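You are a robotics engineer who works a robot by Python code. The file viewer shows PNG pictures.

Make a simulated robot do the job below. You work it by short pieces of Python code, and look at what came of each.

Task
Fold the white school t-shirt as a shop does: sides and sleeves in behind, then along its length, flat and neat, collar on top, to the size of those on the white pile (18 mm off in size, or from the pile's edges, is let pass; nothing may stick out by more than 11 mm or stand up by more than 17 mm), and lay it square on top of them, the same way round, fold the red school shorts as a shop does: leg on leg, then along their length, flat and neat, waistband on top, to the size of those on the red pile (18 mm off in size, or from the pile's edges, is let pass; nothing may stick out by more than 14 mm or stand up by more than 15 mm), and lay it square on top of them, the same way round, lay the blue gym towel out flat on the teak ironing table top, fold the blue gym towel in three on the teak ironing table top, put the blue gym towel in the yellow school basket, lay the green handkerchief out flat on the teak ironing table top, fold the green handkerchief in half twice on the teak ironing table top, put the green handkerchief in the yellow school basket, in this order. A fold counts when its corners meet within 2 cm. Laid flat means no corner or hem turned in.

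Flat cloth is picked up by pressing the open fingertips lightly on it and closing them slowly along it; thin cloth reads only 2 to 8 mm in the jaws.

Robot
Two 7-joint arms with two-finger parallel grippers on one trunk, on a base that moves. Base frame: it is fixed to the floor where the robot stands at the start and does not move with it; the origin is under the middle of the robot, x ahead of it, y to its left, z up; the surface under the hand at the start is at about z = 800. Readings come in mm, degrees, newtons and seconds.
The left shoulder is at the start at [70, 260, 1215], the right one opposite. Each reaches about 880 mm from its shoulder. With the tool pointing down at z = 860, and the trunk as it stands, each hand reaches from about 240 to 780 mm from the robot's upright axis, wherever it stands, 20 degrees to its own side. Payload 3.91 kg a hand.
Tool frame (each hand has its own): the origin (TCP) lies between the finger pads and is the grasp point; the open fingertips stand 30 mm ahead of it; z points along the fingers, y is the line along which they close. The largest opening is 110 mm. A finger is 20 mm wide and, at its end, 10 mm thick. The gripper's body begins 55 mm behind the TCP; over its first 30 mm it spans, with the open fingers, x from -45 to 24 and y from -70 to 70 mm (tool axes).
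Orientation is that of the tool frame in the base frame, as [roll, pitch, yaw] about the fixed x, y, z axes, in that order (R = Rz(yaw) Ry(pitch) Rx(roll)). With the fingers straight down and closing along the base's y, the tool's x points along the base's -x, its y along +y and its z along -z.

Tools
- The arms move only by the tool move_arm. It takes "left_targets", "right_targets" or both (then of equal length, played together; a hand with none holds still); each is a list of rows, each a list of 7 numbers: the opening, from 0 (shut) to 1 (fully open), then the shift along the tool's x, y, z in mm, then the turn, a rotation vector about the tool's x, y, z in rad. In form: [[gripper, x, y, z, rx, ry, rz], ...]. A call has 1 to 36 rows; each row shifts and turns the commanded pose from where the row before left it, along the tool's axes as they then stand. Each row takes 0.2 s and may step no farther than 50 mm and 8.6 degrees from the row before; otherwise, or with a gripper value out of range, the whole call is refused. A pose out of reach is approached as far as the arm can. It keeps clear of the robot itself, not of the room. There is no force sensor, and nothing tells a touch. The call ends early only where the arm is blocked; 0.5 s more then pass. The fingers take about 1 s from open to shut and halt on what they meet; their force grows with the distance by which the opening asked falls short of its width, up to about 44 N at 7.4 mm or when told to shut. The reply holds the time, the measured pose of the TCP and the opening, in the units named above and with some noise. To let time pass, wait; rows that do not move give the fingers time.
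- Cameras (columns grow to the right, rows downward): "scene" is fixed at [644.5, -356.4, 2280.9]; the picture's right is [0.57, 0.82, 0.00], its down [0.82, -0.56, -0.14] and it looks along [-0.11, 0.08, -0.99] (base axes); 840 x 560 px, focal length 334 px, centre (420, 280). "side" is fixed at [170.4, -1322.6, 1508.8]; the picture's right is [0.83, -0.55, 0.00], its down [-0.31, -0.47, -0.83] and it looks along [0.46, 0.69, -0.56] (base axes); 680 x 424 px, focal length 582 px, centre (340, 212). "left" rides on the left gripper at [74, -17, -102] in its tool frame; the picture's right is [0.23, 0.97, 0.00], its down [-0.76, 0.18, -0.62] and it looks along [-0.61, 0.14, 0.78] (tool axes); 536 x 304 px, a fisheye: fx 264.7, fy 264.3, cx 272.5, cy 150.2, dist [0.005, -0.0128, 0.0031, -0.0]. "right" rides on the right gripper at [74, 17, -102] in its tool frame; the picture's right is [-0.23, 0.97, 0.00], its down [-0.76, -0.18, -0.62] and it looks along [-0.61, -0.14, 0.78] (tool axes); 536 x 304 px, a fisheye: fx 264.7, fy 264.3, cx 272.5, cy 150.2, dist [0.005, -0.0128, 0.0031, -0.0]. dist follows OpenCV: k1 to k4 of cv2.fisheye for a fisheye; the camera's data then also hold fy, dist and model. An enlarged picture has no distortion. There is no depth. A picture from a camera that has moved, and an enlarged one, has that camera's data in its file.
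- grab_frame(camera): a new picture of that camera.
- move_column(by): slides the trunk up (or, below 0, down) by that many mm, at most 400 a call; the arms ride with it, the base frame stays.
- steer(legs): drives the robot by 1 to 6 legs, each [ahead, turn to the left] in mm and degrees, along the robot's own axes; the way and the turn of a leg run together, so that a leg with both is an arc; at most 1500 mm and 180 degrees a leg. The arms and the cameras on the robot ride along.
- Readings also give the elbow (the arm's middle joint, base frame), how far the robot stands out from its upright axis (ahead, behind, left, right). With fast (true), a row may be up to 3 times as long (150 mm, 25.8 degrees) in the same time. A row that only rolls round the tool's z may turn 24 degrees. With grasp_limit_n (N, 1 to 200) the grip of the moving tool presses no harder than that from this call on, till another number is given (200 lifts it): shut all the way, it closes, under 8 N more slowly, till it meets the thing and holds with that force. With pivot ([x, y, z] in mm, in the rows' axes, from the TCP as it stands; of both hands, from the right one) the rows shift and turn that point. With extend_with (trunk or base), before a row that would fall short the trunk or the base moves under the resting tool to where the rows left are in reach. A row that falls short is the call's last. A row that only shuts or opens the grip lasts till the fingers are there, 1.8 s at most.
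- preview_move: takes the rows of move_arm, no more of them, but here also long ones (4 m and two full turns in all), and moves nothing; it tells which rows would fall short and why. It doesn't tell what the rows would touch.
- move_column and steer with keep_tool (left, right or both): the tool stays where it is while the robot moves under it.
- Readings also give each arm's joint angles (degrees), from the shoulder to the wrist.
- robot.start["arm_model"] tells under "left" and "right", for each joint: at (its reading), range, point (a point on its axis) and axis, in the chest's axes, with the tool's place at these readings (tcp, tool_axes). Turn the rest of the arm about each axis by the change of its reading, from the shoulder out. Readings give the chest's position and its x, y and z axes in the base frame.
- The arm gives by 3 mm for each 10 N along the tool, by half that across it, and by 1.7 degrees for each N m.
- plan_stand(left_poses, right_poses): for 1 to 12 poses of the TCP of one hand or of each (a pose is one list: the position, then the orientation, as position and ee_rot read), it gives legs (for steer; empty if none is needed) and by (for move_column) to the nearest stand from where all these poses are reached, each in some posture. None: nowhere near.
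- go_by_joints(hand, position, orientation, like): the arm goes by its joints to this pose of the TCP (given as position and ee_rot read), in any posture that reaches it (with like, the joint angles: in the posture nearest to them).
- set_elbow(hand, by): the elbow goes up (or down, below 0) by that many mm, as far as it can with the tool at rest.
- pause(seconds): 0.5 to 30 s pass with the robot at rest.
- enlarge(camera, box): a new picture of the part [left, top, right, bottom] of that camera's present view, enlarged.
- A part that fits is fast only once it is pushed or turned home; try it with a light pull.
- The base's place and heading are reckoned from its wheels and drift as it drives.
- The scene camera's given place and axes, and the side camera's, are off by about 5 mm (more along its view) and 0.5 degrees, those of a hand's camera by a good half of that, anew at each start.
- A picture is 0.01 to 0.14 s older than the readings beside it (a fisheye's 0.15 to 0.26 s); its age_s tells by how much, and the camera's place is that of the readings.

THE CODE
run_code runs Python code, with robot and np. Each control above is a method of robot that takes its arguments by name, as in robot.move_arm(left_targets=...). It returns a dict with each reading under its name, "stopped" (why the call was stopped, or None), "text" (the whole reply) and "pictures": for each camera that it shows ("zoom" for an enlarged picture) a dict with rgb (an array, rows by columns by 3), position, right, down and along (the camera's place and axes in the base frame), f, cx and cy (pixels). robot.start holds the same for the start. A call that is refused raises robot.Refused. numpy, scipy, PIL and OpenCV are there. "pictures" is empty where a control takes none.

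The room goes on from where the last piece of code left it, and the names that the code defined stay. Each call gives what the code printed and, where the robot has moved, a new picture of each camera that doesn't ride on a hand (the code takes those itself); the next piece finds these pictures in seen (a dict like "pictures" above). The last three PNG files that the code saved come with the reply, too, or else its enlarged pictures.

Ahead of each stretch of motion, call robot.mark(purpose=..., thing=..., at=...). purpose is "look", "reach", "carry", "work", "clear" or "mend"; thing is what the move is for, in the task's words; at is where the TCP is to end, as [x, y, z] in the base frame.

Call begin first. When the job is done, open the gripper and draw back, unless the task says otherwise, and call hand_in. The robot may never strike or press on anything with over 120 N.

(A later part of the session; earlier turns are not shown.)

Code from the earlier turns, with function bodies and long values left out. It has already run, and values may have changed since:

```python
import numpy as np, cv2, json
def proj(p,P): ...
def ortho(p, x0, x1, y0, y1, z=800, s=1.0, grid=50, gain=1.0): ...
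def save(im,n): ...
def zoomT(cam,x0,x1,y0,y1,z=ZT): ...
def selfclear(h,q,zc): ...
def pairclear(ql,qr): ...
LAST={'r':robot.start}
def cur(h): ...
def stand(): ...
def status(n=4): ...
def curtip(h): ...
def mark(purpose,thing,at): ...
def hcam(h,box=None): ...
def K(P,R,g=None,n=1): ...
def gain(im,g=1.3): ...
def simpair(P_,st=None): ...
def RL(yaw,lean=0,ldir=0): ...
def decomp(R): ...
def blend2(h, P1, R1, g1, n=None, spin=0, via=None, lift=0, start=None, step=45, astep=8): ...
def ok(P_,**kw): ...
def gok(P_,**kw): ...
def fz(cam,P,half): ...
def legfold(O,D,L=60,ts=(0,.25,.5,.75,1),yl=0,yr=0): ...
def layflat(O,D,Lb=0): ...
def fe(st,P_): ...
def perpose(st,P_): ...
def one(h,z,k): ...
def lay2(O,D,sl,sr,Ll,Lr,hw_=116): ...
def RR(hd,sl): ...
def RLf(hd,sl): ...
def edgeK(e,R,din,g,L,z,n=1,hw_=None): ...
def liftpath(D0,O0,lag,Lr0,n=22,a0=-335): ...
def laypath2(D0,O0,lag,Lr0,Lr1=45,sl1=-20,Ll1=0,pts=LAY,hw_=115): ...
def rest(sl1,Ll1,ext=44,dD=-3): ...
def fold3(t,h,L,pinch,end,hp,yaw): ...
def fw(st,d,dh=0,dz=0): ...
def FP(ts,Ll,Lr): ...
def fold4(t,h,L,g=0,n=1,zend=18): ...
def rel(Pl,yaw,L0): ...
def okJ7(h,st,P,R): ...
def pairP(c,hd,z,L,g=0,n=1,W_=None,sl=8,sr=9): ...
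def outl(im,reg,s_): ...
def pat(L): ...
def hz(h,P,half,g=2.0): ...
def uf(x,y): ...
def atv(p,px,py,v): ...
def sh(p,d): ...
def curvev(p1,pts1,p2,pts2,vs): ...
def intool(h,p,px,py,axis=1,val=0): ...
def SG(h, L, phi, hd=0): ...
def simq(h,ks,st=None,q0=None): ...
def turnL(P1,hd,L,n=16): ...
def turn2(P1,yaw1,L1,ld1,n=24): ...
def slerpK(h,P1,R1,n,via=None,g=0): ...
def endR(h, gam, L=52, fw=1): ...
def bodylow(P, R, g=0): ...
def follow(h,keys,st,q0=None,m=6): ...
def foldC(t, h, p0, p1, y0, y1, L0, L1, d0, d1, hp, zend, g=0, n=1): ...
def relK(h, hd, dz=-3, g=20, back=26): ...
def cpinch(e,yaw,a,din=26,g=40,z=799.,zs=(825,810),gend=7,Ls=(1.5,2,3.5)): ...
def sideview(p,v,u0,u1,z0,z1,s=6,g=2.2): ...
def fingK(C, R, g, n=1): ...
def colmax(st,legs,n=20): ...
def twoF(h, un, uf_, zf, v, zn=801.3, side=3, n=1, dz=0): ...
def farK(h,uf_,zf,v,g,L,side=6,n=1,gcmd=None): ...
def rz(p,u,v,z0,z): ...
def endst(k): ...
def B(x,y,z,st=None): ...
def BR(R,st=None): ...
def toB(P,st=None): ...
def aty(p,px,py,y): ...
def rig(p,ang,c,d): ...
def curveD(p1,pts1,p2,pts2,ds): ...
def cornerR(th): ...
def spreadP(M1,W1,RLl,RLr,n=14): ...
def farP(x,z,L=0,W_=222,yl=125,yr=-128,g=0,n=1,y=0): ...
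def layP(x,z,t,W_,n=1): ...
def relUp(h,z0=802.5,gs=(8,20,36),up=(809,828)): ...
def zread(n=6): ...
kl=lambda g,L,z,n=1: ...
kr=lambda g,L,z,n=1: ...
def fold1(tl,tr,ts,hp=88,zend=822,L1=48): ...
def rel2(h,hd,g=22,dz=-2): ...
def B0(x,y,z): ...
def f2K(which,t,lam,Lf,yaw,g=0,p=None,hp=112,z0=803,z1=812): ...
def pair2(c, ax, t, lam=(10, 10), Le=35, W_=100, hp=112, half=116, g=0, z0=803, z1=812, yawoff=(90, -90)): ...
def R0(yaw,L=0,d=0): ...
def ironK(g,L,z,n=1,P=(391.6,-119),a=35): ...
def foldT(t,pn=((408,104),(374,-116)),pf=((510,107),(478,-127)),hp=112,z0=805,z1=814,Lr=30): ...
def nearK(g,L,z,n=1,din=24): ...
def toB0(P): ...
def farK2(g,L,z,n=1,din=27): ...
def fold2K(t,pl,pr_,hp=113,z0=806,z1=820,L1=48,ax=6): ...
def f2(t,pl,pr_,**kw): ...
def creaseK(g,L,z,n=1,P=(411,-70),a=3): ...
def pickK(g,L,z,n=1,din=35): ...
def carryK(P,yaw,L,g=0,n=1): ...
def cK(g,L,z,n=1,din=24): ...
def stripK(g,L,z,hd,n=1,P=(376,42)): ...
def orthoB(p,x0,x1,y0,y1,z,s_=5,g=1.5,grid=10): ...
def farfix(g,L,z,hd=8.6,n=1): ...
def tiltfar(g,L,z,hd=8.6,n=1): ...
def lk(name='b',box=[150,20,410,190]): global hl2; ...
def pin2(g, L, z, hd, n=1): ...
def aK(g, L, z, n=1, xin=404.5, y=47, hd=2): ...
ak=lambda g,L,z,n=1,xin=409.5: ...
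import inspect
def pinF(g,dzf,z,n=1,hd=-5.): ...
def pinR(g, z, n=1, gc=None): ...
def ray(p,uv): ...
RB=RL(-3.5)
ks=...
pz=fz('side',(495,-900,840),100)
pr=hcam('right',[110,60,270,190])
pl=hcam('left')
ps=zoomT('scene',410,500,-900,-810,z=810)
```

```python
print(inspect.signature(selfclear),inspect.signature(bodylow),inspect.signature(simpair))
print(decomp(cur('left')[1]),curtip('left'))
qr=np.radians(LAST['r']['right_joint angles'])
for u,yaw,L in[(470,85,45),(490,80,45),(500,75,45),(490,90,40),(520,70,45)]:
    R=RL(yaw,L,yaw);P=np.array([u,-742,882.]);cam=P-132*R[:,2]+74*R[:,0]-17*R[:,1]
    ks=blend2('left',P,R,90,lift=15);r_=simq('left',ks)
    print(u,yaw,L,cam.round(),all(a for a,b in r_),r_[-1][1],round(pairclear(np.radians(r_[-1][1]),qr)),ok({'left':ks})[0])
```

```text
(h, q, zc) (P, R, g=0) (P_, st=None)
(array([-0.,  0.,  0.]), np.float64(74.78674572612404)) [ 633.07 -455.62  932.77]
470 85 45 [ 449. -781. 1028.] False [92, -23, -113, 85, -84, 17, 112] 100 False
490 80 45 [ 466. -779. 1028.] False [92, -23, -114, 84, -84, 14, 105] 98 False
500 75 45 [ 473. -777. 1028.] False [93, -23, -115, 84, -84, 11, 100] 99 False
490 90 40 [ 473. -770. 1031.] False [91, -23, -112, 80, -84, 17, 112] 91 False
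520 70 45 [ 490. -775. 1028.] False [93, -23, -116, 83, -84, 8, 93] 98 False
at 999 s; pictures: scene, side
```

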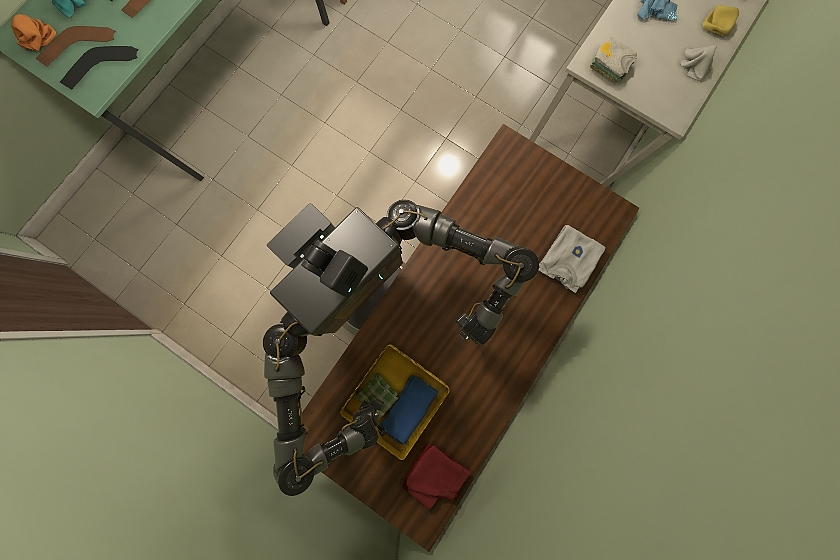

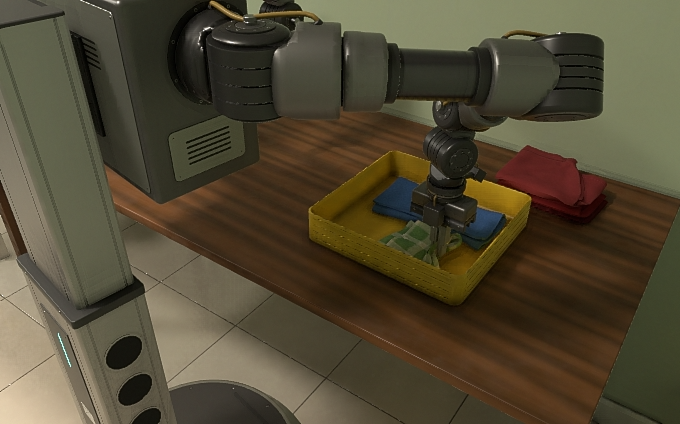

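```python
for u,yaw,L in[(470,85,45),(480,80,45),(490,75,45),(490,90,40),(510,70,45)]:
    R=RL(yaw,L,yaw+180);P=np.array([u,-742,882.]);cam=P-132*R[:,2]+74*R[:,0]-17*R[:,1]
    ks=blend2('left',P,R,90,lift=15);r_=simq('left',ks)
    print(u,yaw,L,cam.round(),all(a for a,b in r_),r_[-1][1],round(pairclear(np.radians(r_[-1][1]),qr)),ok({'left':ks})[0],np.round(selfclear('left',np.radians(r_[-1][1]),stand()[3]),0),[round(bodylow(k[0],k[1],k[2])) for k in ks[-3:]])
```

```text
Traceback (most recent call last):
  File "code481", line 4, in <module>
    print(u,yaw,L,cam.round(),all(a for a,b in r_),r_[-1][1],round(pairclear(np.radians(r_[-1][1]),qr)),ok({'left':ks})[0],np.round(selfclear('left',np.radians(r_[-1][1]),stand()[3]),0),[round(bodylow(k[0],k[1],k[2])) for k in ks[-3:]])
                                                                                                                                                                                           ~~~~~^^^^^^^^^^^^^^^^^^^^^^^^^
TypeError: type tuple doesn't define __round__ method
at 999 s; pictures: scene, side
```

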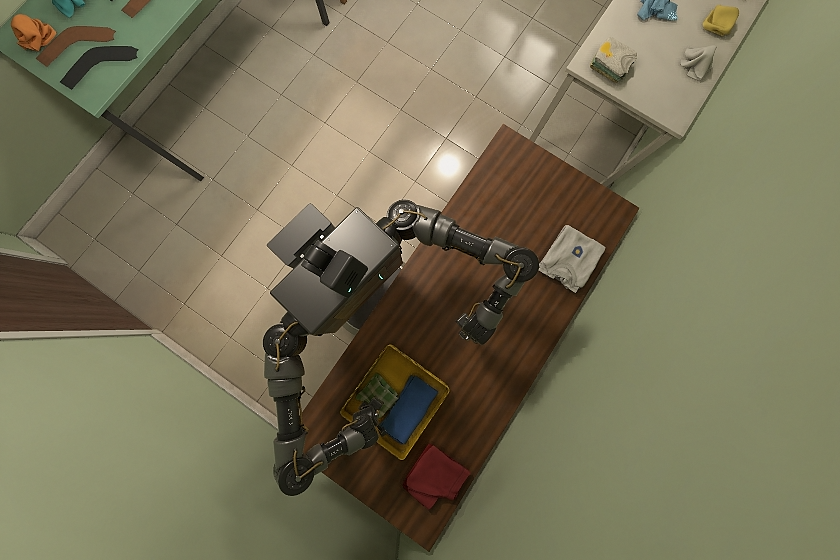

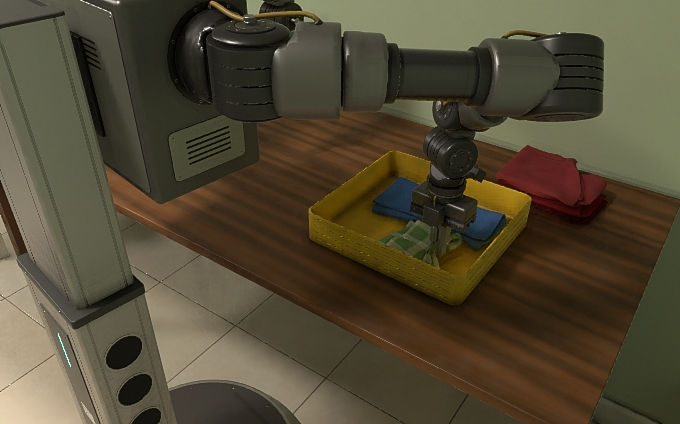

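```python
for u,yaw,L in[(470,85,45),(480,80,45),(490,75,45),(490,90,40),(510,70,45)]:
    R=RL(yaw,L,yaw+180);P=np.array([u,-742,882.]);cam=P-132*R[:,2]+74*R[:,0]-17*R[:,1]
    ks=blend2('left',P,R,90,lift=15);r_=simq('left',ks)
    print(u,yaw,L,cam.round(),all(a for a,b in r_),r_[-1][1],round(pairclear(np.radians(r_[-1][1]),qr)),ok({'left':ks})[0],selfclear('left',np.radians(r_[-1][1]),stand()[3]),bodylow(ks[-1][0],ks[-1][1]))
print([ (k[0]+30*k[1][:,2]).round() for k in ks])
```

```text
470 85 45 [ 466. -595.  923.] True [70, 10, -103, 114, -32, -30, 84] 102 True (np.float64(161.28377606462698), np.float64(127.73150569774475)) (np.float64(924.4), np.float64(896.1))
480 80 45 [ 489. -596.  923.] True [71, 11, -103, 110, -32, -23, 79] 104 True (np.float64(188.6457125305989), np.float64(122.39914009794757)) (np.float64(924.4), np.float64(896.1))
490 75 45 [ 511. -597.  923.] True [72, 11, -102, 107, -33, -15, 75] 99 True (np.float64(198.1706745409905), np.float64(126.93736732918796)) (np.float64(924.4), np.float64(896.1))
490 90 40 [ 473. -600.  936.] True [74, 7, -104, 112, -38, -31, 95] 102 True (np.float64(169.34427492123248), np.float64(131.41076235547087)) (np.float64(939.3), np.float64(898.6))
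510 70 45 [ 544. -599.  923.] True [74, 11, -102, 101, -34, -6, 70] 102 True (np.float64(226.3383600626467), np.float64(127.3012105616408)) (np.float64(924.4), np.float64(896.1))
[array([ 625., -474.,  933.]), array([ 614., -499.,  932.]), array([ 601., -530.,  931.]), array([ 587., -563.,  928.]), array([ 572., -599.,  922.]), array([ 556., -634.,  915.]), array([ 542., -668.,  906.]), array([ 529., -698.,  897.]), array([ 518., -724.,  888.]), array([ 510., -742.,  882.])]
at 999 s; pictures: scene, side
```

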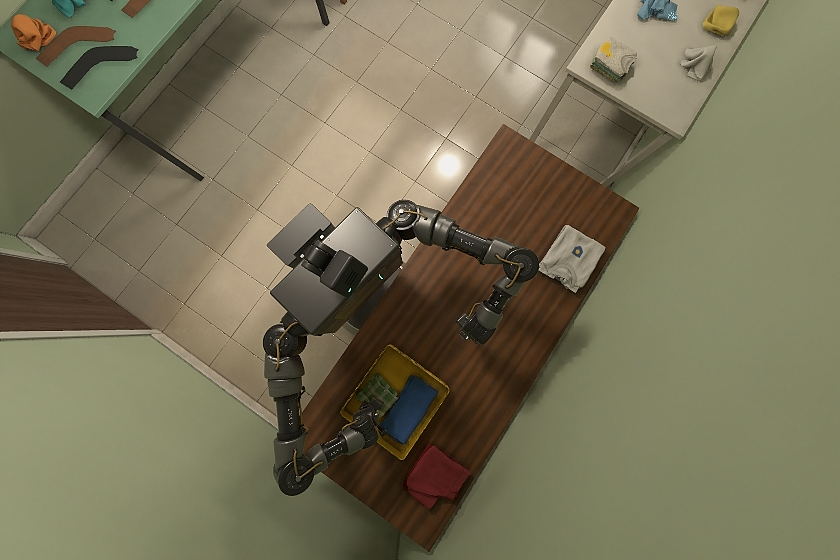

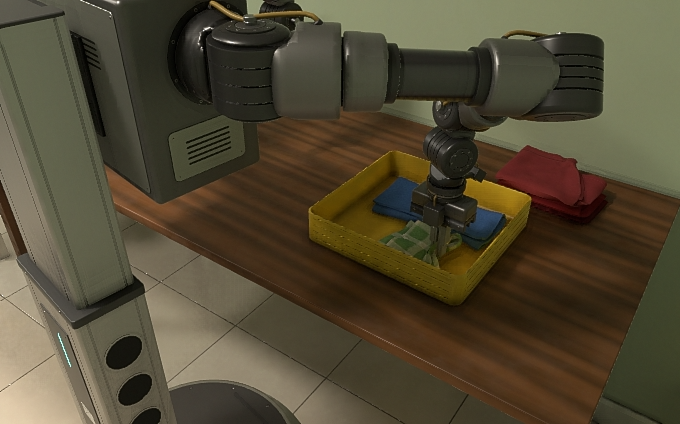

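```python
R=RL(85,45,265);P=np.array([470,-742,882.])
mark('look','green handkerchief',P-30*R[:,2])
gok({'left':blend2('left',P,R,100,lift=26)})
status()
pl=hcam('left');uv=proj(pl,np.array([[425,-825,808],[580,-850,835.]]));print(uv)
save(gain(pl['rgb'],1.4),'l')
x0,x1=uv[:,0].min()-10,uv[:,0].max()+10;ym=uv[:,1].mean()
pl2=hcam('left',[int(x0),int(max(0,ym-45)),int(x1),int(ym+45)]);save(gain(pl2['rgb'],1.7),'l2')
```

```text
left tcp [ 473.3 -724.5  901.8] err [ 1.4 -3.7 -1.4] rerr 0.4 gap 100.4 q [  71   10 -103  114  -33  -30   86] elb [ 604. -329. 1121.]
right tcp [ 497.  -933.1  849.8] err [ 1.  -0.1  1.8] rerr 0.2 gap 2.4 q [  90   45 -122  116  -60  -14  -29] elb [  400. -1108.  1236.]
t 1001.8 stand [ 137.4 -546.    -9.7 1250.9]
[[241.48 233.01]
 [346.97 278.9 ]]
at 1002 s; pictures: scene, side, l.png, l2.png
```

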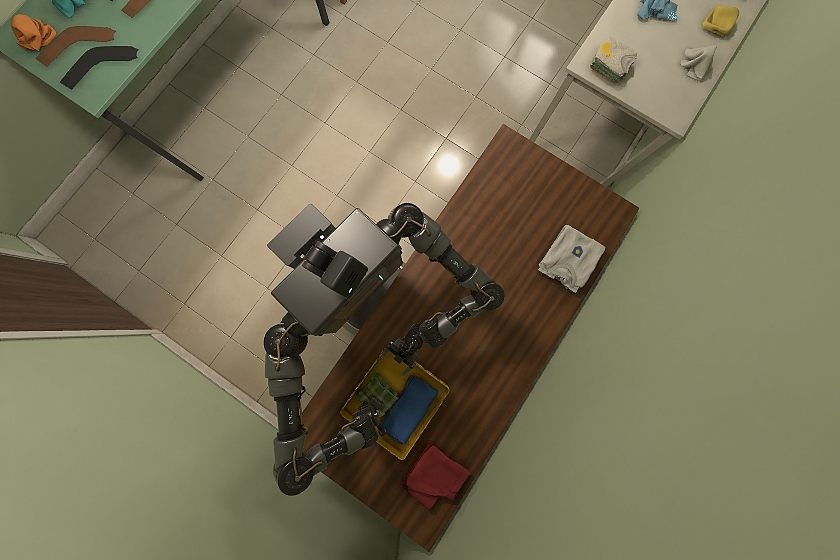

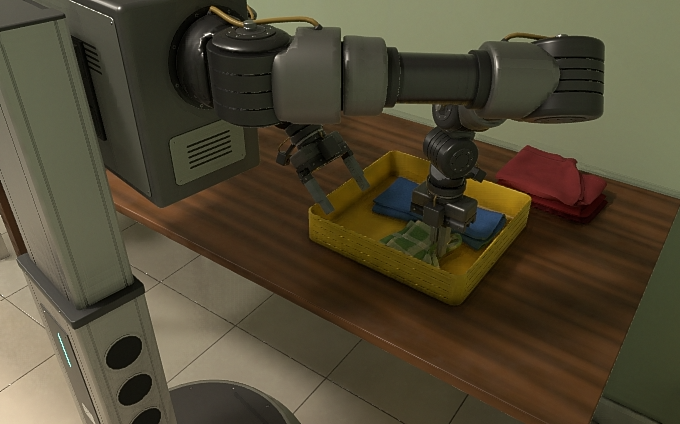

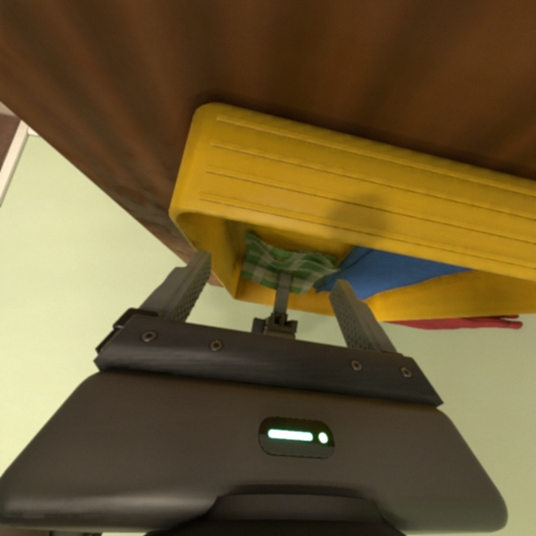

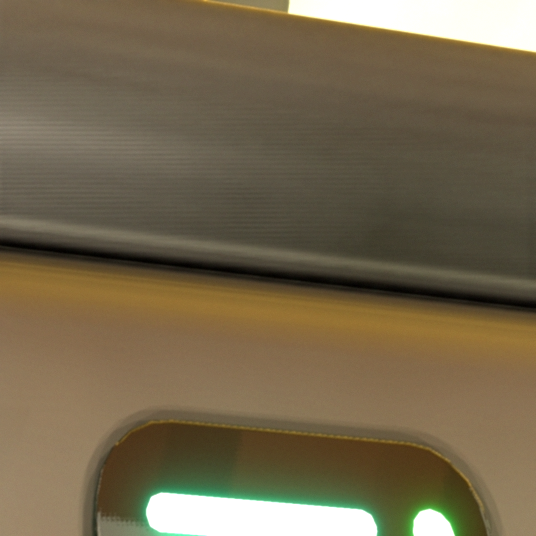

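```python
pl2=hcam('left',[232,95,372,185]);save(gain(pl2['rgb'][::-1,::-1].copy(),2.0),'l2')
pl3=hcam('left',[236,100,316,160]);save(gain(pl3['rgb'][::-1,::-1].copy(),2.2),'l3')
```

```text
at 1002 s; pictures: l2.png, l3.png
```

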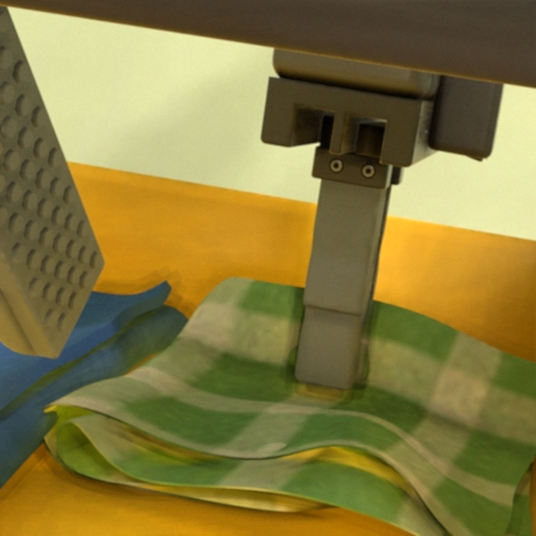

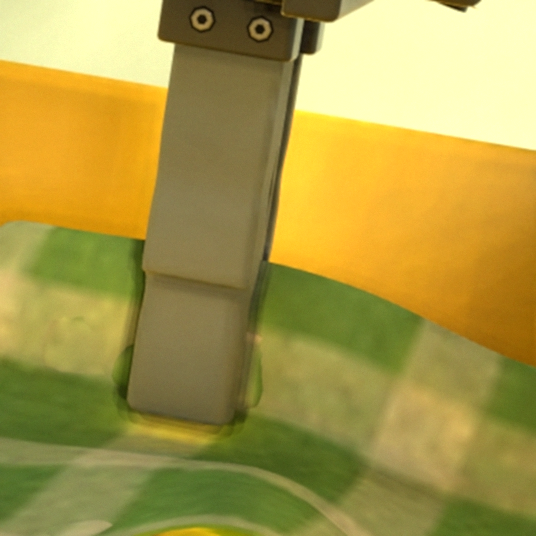

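```python
pl2=hcam('left',[226,62,366,162]);save(gain(pl2['rgb'][::-1,::-1].copy(),2.0),'l2')
pl3=hcam('left',[232,70,312,135]);save(gain(pl3['rgb'][::-1,::-1].copy(),2.3),'l3')
save(ortho(pl2,400,600,-920,-800,z=807,s=4,grid=10,gain=2),'o')
```

```text
at 1002 s; pictures: l2.png, l3.png, o.png
```

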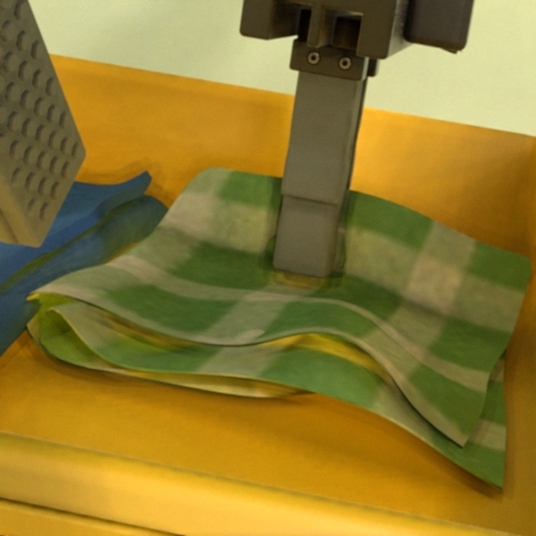

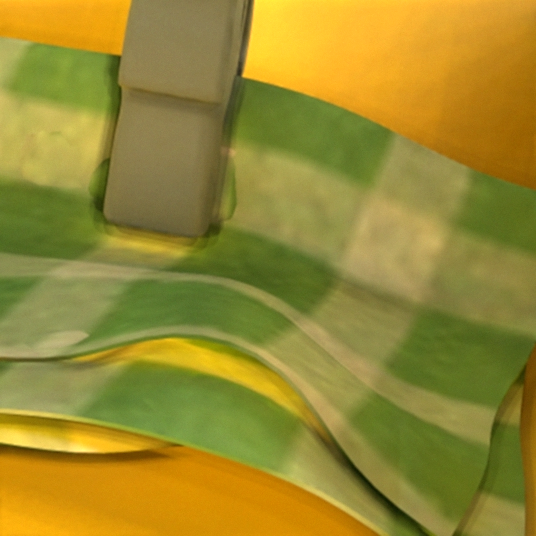

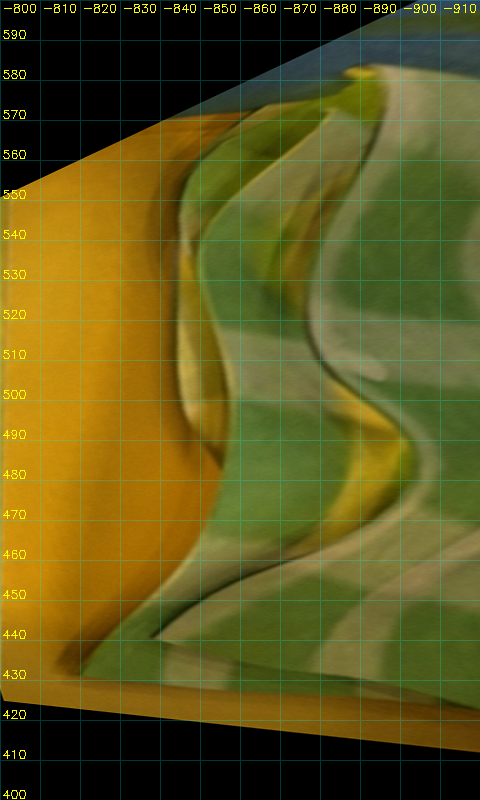

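```python
def RK(u,v,z,L,g=0,n=1,yaw=-3.5): return K((u,v,z),RL(yaw,L,yaw+90),g,n)
ks=[RK(496,-929,832,3),RK(496,-919,850,10),RK(496,-906,868,17),RK(496,-891,886,25),RK(497,-875,901,32),RK(498,-860,913,40),RK(499,-848,921,47),RK(499,-842,924,52)]
r_=simq('right',ks);print(r_);ql=np.radians(LAST['r']['left_joint angles'])
print([round(pairclear(ql,np.radians(q[1]))) for q in r_],[np.round(bodylow(k[0],k[1])) for k in ks],ok({'right':ks}))
```

```text
[(True, [91, 48, -121, 117, -59, -11, -31]), (True, [92, 52, -119, 118, -56, -6, -35]), (True, [93, 56, -118, 118, -53, 0, -38]), (True, [93, 59, -116, 118, -49, 6, -40]), (True, [92, 62, -114, 118, -45, 12, -41]), (True, [89, 63, -113, 117, -40, 18, -43]), (True, [87, 65, -112, 115, -35, 23, -44]), (True, [84, 65, -112, 114, -31, 27, -45])]
[106, 115, 130, 129, 117, 98, 101, 87] [array([943., 861.]), array([951., 878.]), array([958., 894.]), array([961., 909.]), array([961., 921.]), array([956., 930.]), array([948., 934.]), array([940., 935.])] (True, 'every row is in reach')
at 1002 s; pictures: scene, side
```

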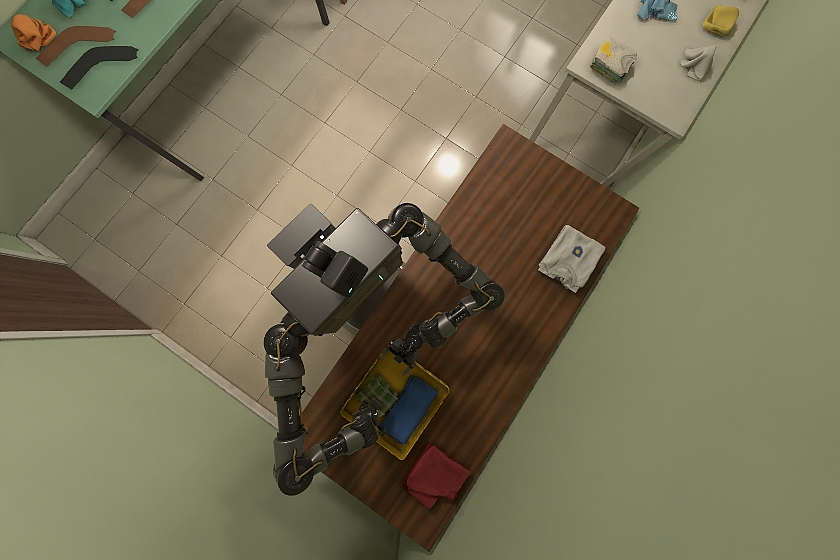

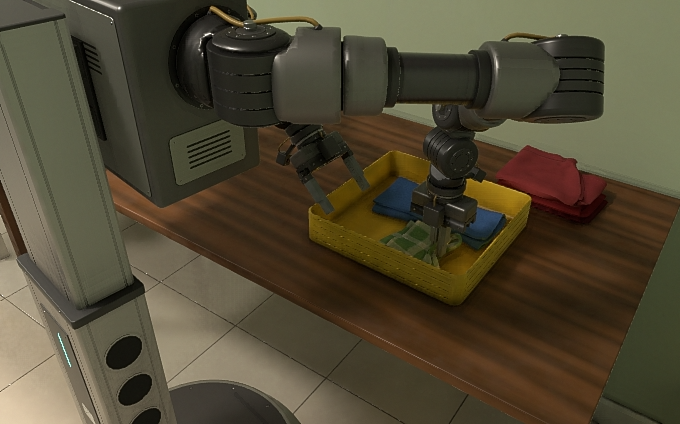

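```python
mark('mend','green handkerchief',ks[-1][0])
gok({'right':ks})
status()
pz=fz('side',(495,-830,870),110);save(gain(pz['rgb'],1.5),'z')
pl2=hcam('left',[205,70,395,210]);save(gain(pl2['rgb'][::-1,::-1].copy(),1.8),'l2')
pr=hcam('right',[130,0,420,200]);save(gain(pr['rgb'],1.6),'r')
```

```text
left tcp [ 473.3 -724.3  901.5] err [ 1.5 -3.5 -1.7] rerr 0.4 gap 100.4 q [  71   10 -103  114  -33  -30   86] elb [ 604. -329. 1121.]
right tcp [ 498.2 -866.6  943.2] err [ 0.7 -1.   0.7] rerr 0.3 gap 2.4 q [  83   65 -109  114  -33   26  -46] elb [  285. -1172.  1215.]
t 1004.2 stand [ 137.  -547.4   -9.7 1250.5]
at 1005 s; pictures: scene, side, z.png, l2.png, r.png
```

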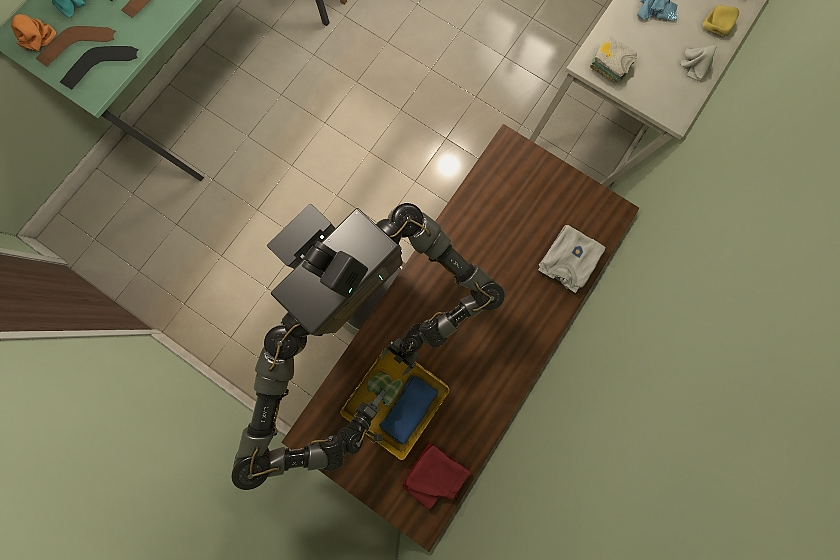

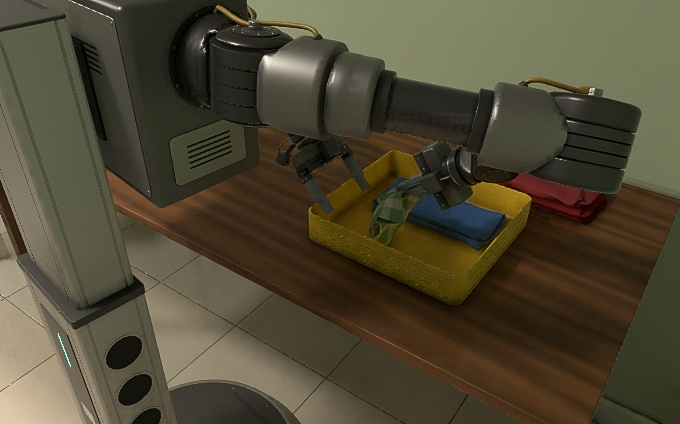

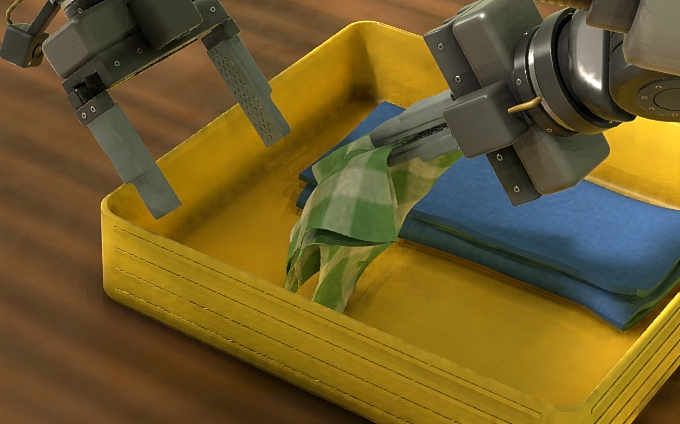

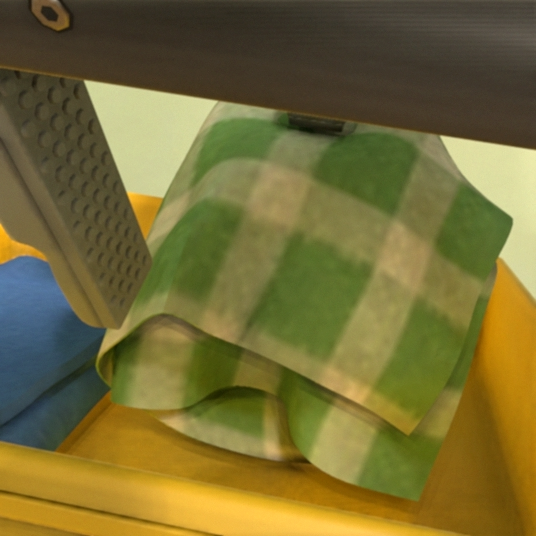

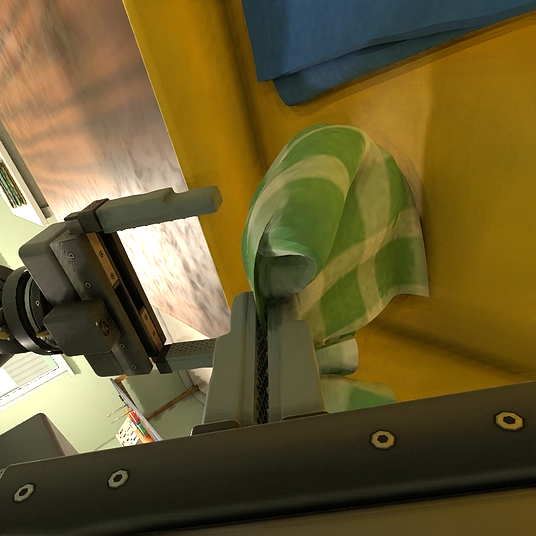

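```python
def onz(p,uv,z):
    o_,r_=ray(p,uv);return (o_+r_*(z-o_[2])/r_[2]).round()
print('right cam',np.round(pr['position']))
for nm,uv in[('Dcorner',(428,295)),('D mid',(422,235)),('D3',(410,185)),('hinge bot',(385,145))]:
    print(nm,[onz(pr,uv,z) for z in(807,820,840)])
fl=lambda uv:(535-uv[0],535-uv[1])
print('left cam',np.round(pl2['position']))
for nm,uv in[('A',(418,498)),('C',(410,433)),('Dedge1',(305,462)),('Dedge2',(230,450)),('Dedge3',(160,420)),('Ahinge',(112,400))]:
    print(nm,[onz(pl2,fl(uv),z) for z in(807,820,840)])
ps=zoomT('scene',390,600,-900,-720,z=850);save(ortho(ps,390,600,-930,-720,z=830,s=4,grid=10,gain=1.7),'s')
pr2=hcam('right',[260,50,400,170]);save(gain(pr2['rgb'],1.9),'r')
```

```text
right cam [ 570. -965.  995.]
Dcorner [array([ 446., -837.,  807.]), array([ 455., -846.,  820.]), array([ 468., -859.,  840.])]
D mid [array([ 484., -834.,  807.]), array([ 490., -843.,  820.]), array([ 499., -857.,  840.])]
D3 [array([ 510., -828.,  807.]), array([ 515., -837.,  820.]), array([ 521., -852.,  840.])]
hinge bot [array([ 531., -813.,  807.]), array([ 534., -824.,  820.]), array([ 538., -840.,  840.])]
left cam [ 468. -597.  921.]
A [array([ 443., -818.,  807.]), array([ 446., -793.,  820.]), array([ 450., -754.,  840.])]
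C [array([ 446., -872.,  807.]), array([ 448., -841.,  820.]), array([ 452., -793.,  840.])]
Dedge1 [array([ 484., -829.,  807.]), array([ 482., -803.,  820.]), array([ 480., -762.,  840.])]
Dedge2 [array([ 512., -828.,  807.]), array([ 507., -802.,  820.]), array([ 499., -761.,  840.])]
Dedge3 [array([ 543., -842.,  807.]), array([ 534., -814.,  820.]), array([ 521., -771.,  840.])]
Ahinge [array([ 566., -852.,  807.]), array([ 555., -823.,  820.]), array([ 538., -778.,  840.])]
at 1005 s; pictures: s.png, r.png
```

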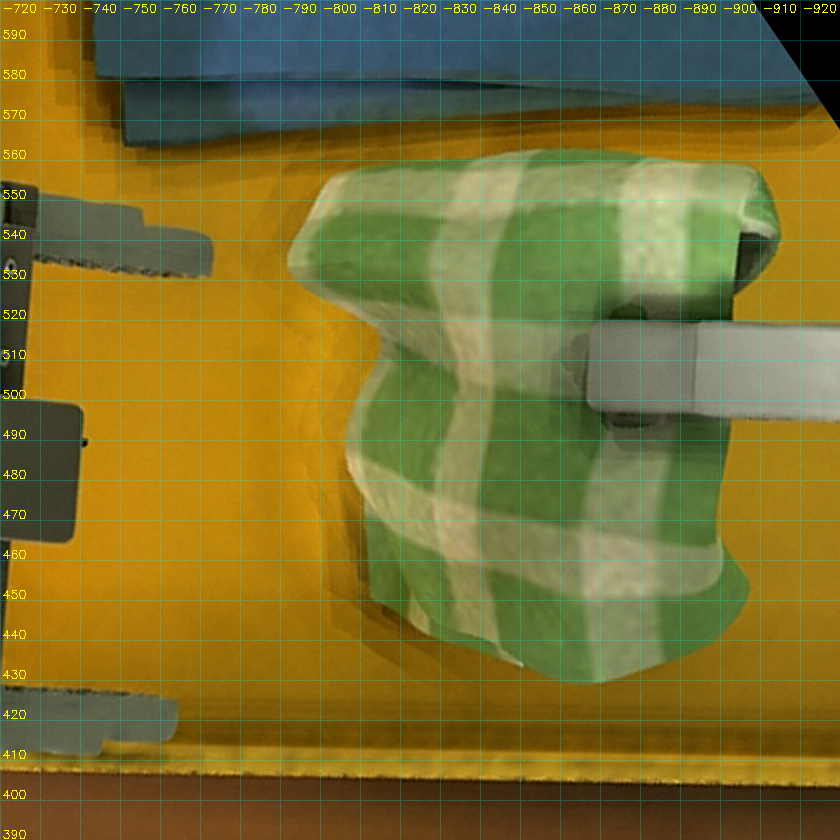

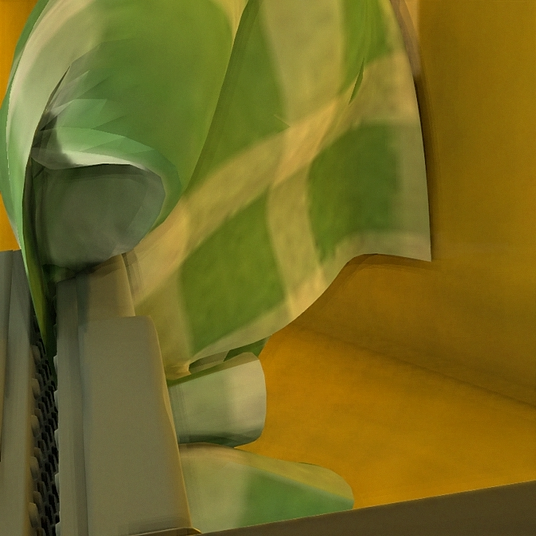

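```python
gok({'right':[RK(499,-836,936,52),RK(499,-830,944,52)]})
pz=fz('side',(495,-820,880),100);save(gain(pz['rgb'],1.5),'z')
pl2=hcam('left',[205,70,395,210]);save(gain(pl2['rgb'][::-1,::-1].copy(),1.8),'l2')
pr=hcam('right',[230,30,410,190]);save(gain(pr['rgb'],1.8),'r')
```

```text
at 1006 s; pictures: scene, side, z.png, l2.png, r.png
```

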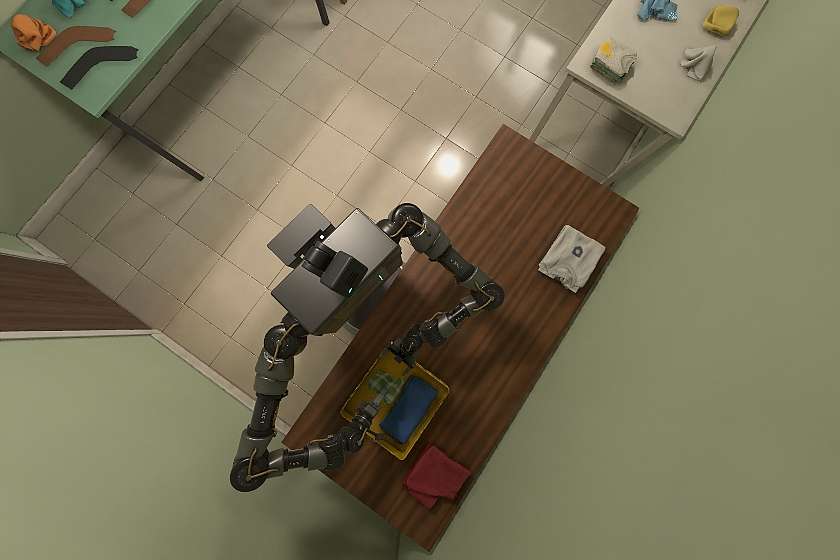

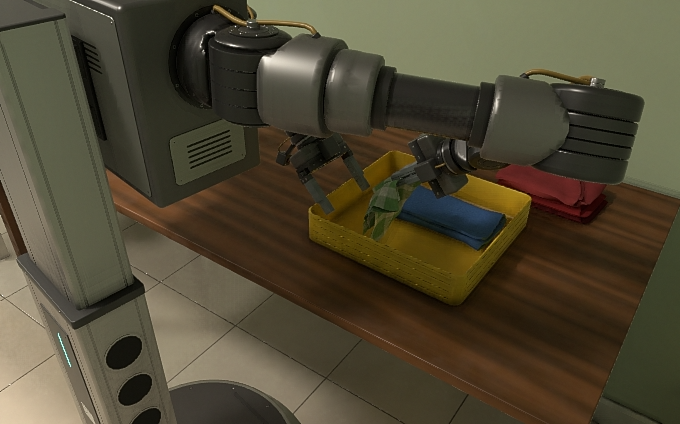

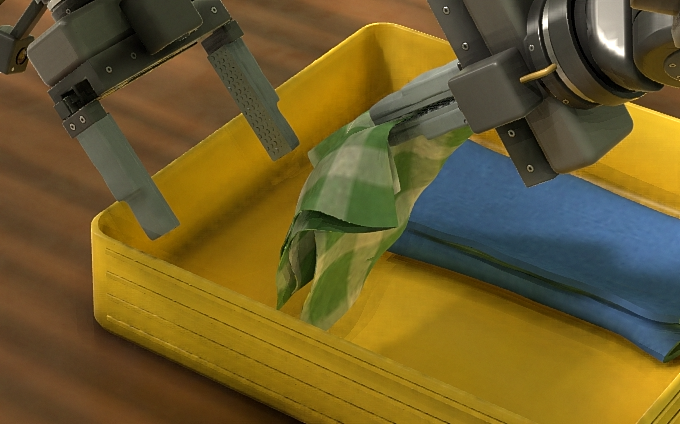

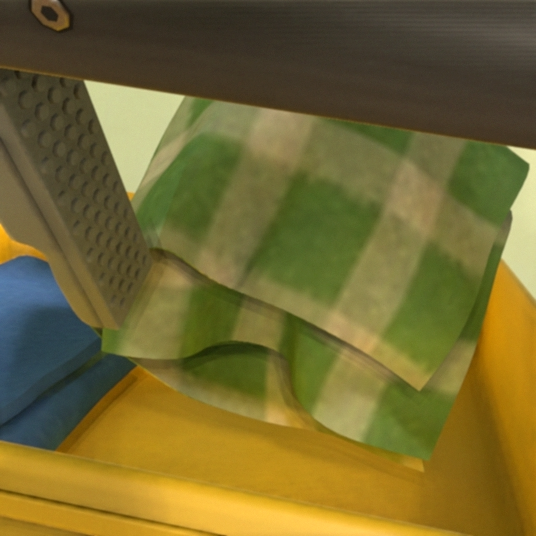

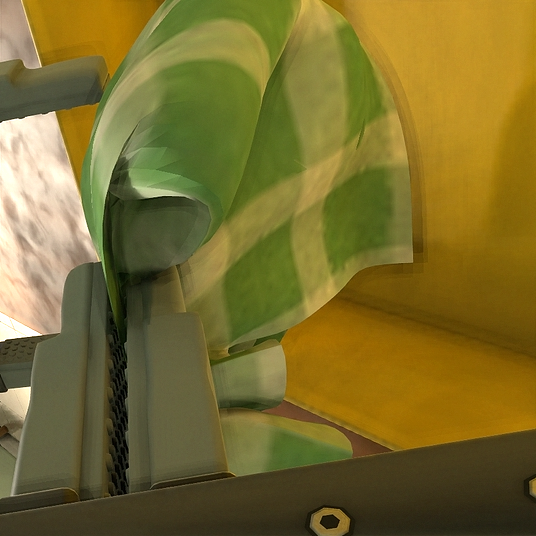

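```python
def tri2(pa,ua,pb,ub):
    o1,r1=ray(pa,ua);o2,r2=ray(pb,ub);A=np.stack([r1,-r2],1);t=np.linalg.lstsq(A,o2-o1,rcond=None)[0];a=o1+r1*t[0];b=o2+r2*t[1];return ((a+b)/2).round(1),round(float(np.linalg.norm(a-b)),1)
print('D',tri2(pr,(412,262),pl2,fl((424,472))))
print('A',tri2(pz,(278,310),pl2,fl((430,460))))
print('D edge pts')
for ur in[(410,200),(405,150),(392,95),(365,45)]:
    best=min(((tri2(pr,ur,pl2,fl(ul))[::-1],ul) for ul in [(424-t*(424-310)/10,472-t*(472-430)/10) for t in range(11)]+[(310-t*11,430-t*2.6) for t in range(11)]+[(200-t*6,404-t*3.6) for t in range(11)]),key=lambda a:a[0][0]);print(ur,best)
print('hem')
for ur in[(412,262),(385,263),(357,270),(330,298),(290,326),(250,342)]:
    print(ur,[onz(pr,ur,z) for z in(830,850,870,890)])
print(tri2(pr,(357,270),pz,(316,280)),tri2(pr,(357,270),pz,(303,315)))
print(curtip('right'))
```

```text
D (array([ 442.2, -818.2,  817.2]), 1.8)
A (array([ 446.9, -806.8,  830.1]), 9.9)
D edge pts
(410, 200) ((0.5, array([ 467. , -820. ,  820.5])), (355.6, 446.8))
(405, 150) ((1.2, array([ 484.2, -820.3,  823. ])), (310.0, 430.0))
(392, 95) ((0.0, array([ 502.8, -817.9,  825.3])), (255, 417.0))
(365, 45) ((1.4, array([ 517.7, -811.9,  828.7])), (211, 406.6))
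hem
(412, 262) [array([ 449., -827.,  830.]), array([ 462., -840.,  850.]), array([ 475., -854.,  870.]), array([ 488., -867.,  890.])]
(385, 263) [array([ 447., -816.,  830.]), array([ 460., -831.,  850.]), array([ 473., -846.,  870.]), array([ 486., -860.,  890.])]
(357, 270) [array([ 441., -804.,  830.]), array([ 455., -820.,  850.]), array([ 469., -836.,  870.]), array([ 483., -852.,  890.])]
(330, 298) [array([ 426., -790.,  830.]), array([ 441., -808.,  850.]), array([ 457., -825.,  870.]), array([ 472., -843.,  890.])]
(290, 326) [array([ 405., -766.,  830.]), array([ 423., -786.,  850.]), array([ 441., -806.,  870.]), array([ 458., -826.,  890.])]
(250, 342) [array([ 387., -738.,  830.]), array([ 407., -761.,  850.]), array([ 427., -784.,  870.]), array([ 446., -808.,  890.])]
(array([ 460.2, -826.5,  856.7]), 1.6) (array([ 450.9, -820.3,  840.4]), 12.5)
[ 499. -830.  944.]
at 1006 s; pictures: none, as the robot has not moved
```

```python
mark('carry','green handkerchief',(496,-940,855))
ks=[RK(499,-840,938,53),RK(499,-855,930,54),RK(499,-871,921,54),RK(498.5,-886,910,52),RK(498,-899,897,48),RK(497.5,-910,883,42)]
print([np.round(bodylow(k[0],k[1])) for k in ks])
gok({'right':ks})
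pz=fz('side',(495,-860,850),100);save(gain(pz['rgb'],1.5),'z')
pl2=hcam('left',[215,62,385,182]);save(gain(pl2['rgb'][::-1,::-1].copy(),1.9),'l2')
ps=zoomT('scene',390,600,-980,-760,z=820);save(ortho(ps,390,600,-980,-760,z=806,s=4,grid=10,gain=1.7),'s')
```

```text
[array([951., 948.]), array([941., 940.]), array([932., 930.]), array([926., 921.]), array([922., 910.]), array([922., 899.])]
at 1008 s; pictures: scene, side, z.png, l2.png, s.png
```

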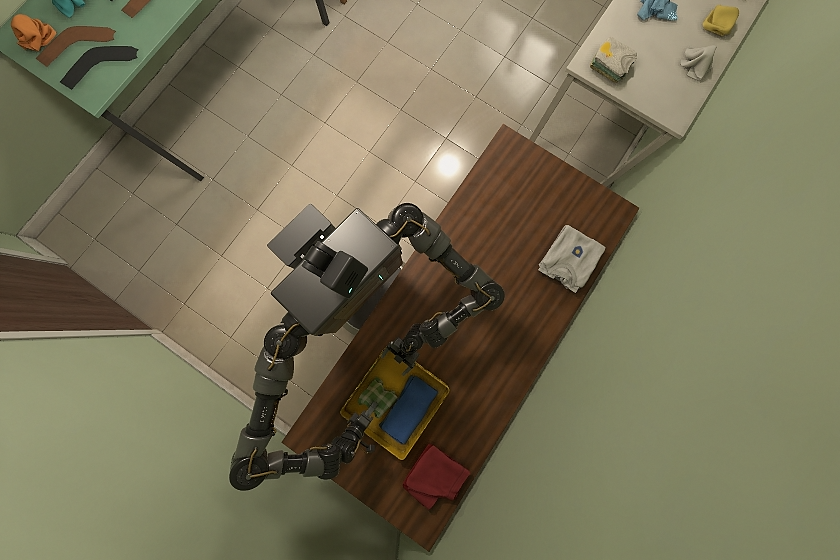

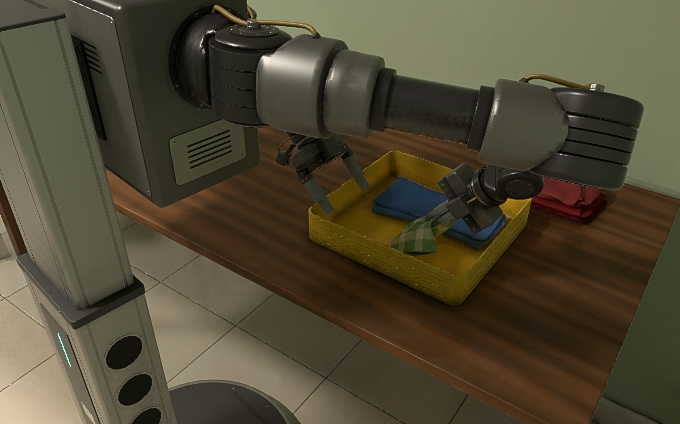

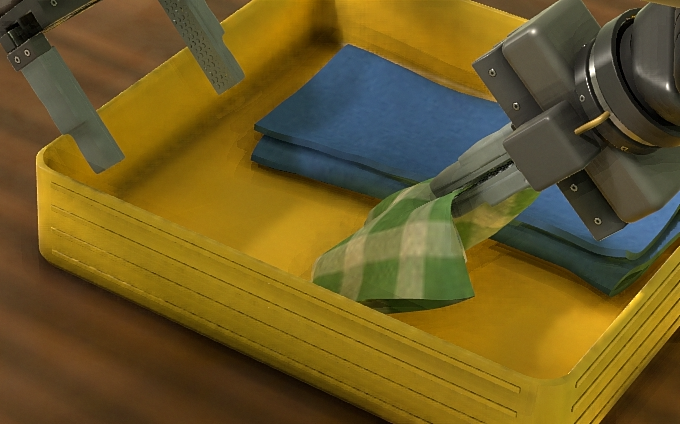

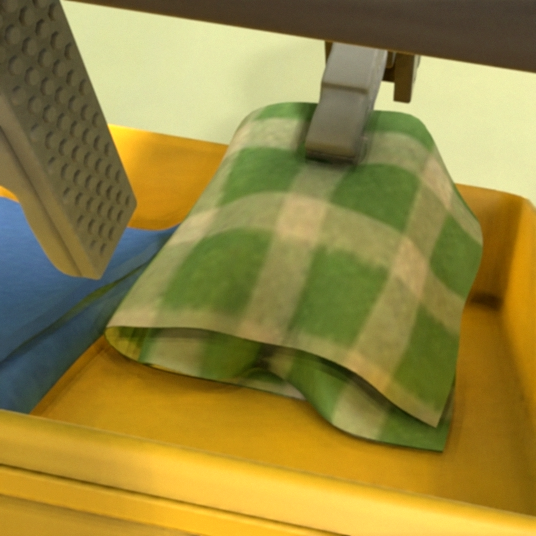

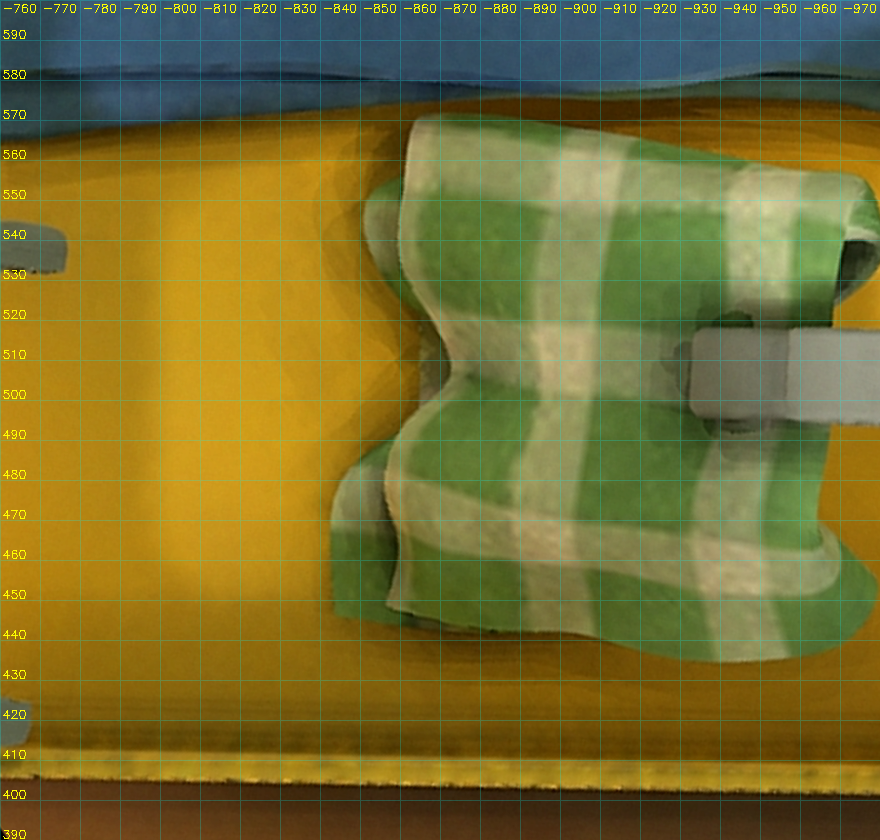

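```python
pr=hcam('right',[200,10,420,190]);save(gain(pr['rgb'],1.9),'r')
pl3=hcam('left',[245,85,325,135]);save(gain(pl3['rgb'][::-1,::-1].copy(),2.4),'l3')
```

```text
at 1008 s; pictures: r.png, l3.png
```

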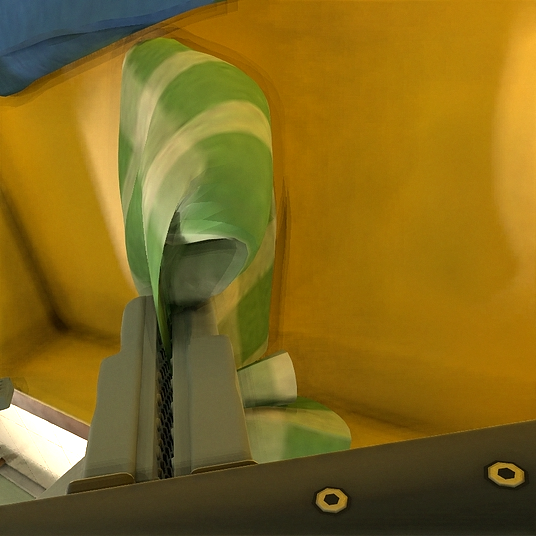

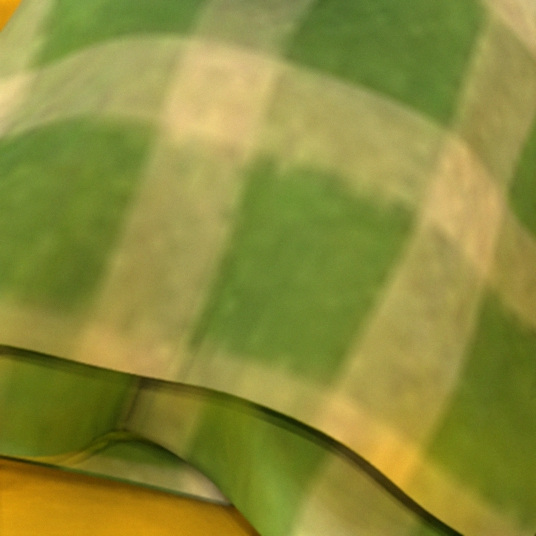

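```python
ks=[RK(497,-919,869,36),RK(496.5,-926,856,30),RK(496.5,-930,847,26)]
print([np.round(bodylow(k[0],k[1])) for k in ks])
gok({'right':ks})
def bview(top=True):
    global pl2,ps,pr
    pl2=hcam('left',[222,62,372,172]);save(gain(pl2['rgb'][::-1,::-1].copy(),2.0),'l2')
    pr=hcam('right',[130,0,400,190]);save(gain(pr['rgb'],1.8),'r')
    ps=zoomT('scene',400,590,-1000,-790,z=815);save(ortho(ps,400,590,-1010,-790,z=806,s=4,grid=10,gain=1.7),'s')
bview()
```

```text
[array([921., 887.]), array([921., 877.]), array([920., 870.])]
at 1009 s; pictures: scene, side, l2.png, r.png, s.png
```

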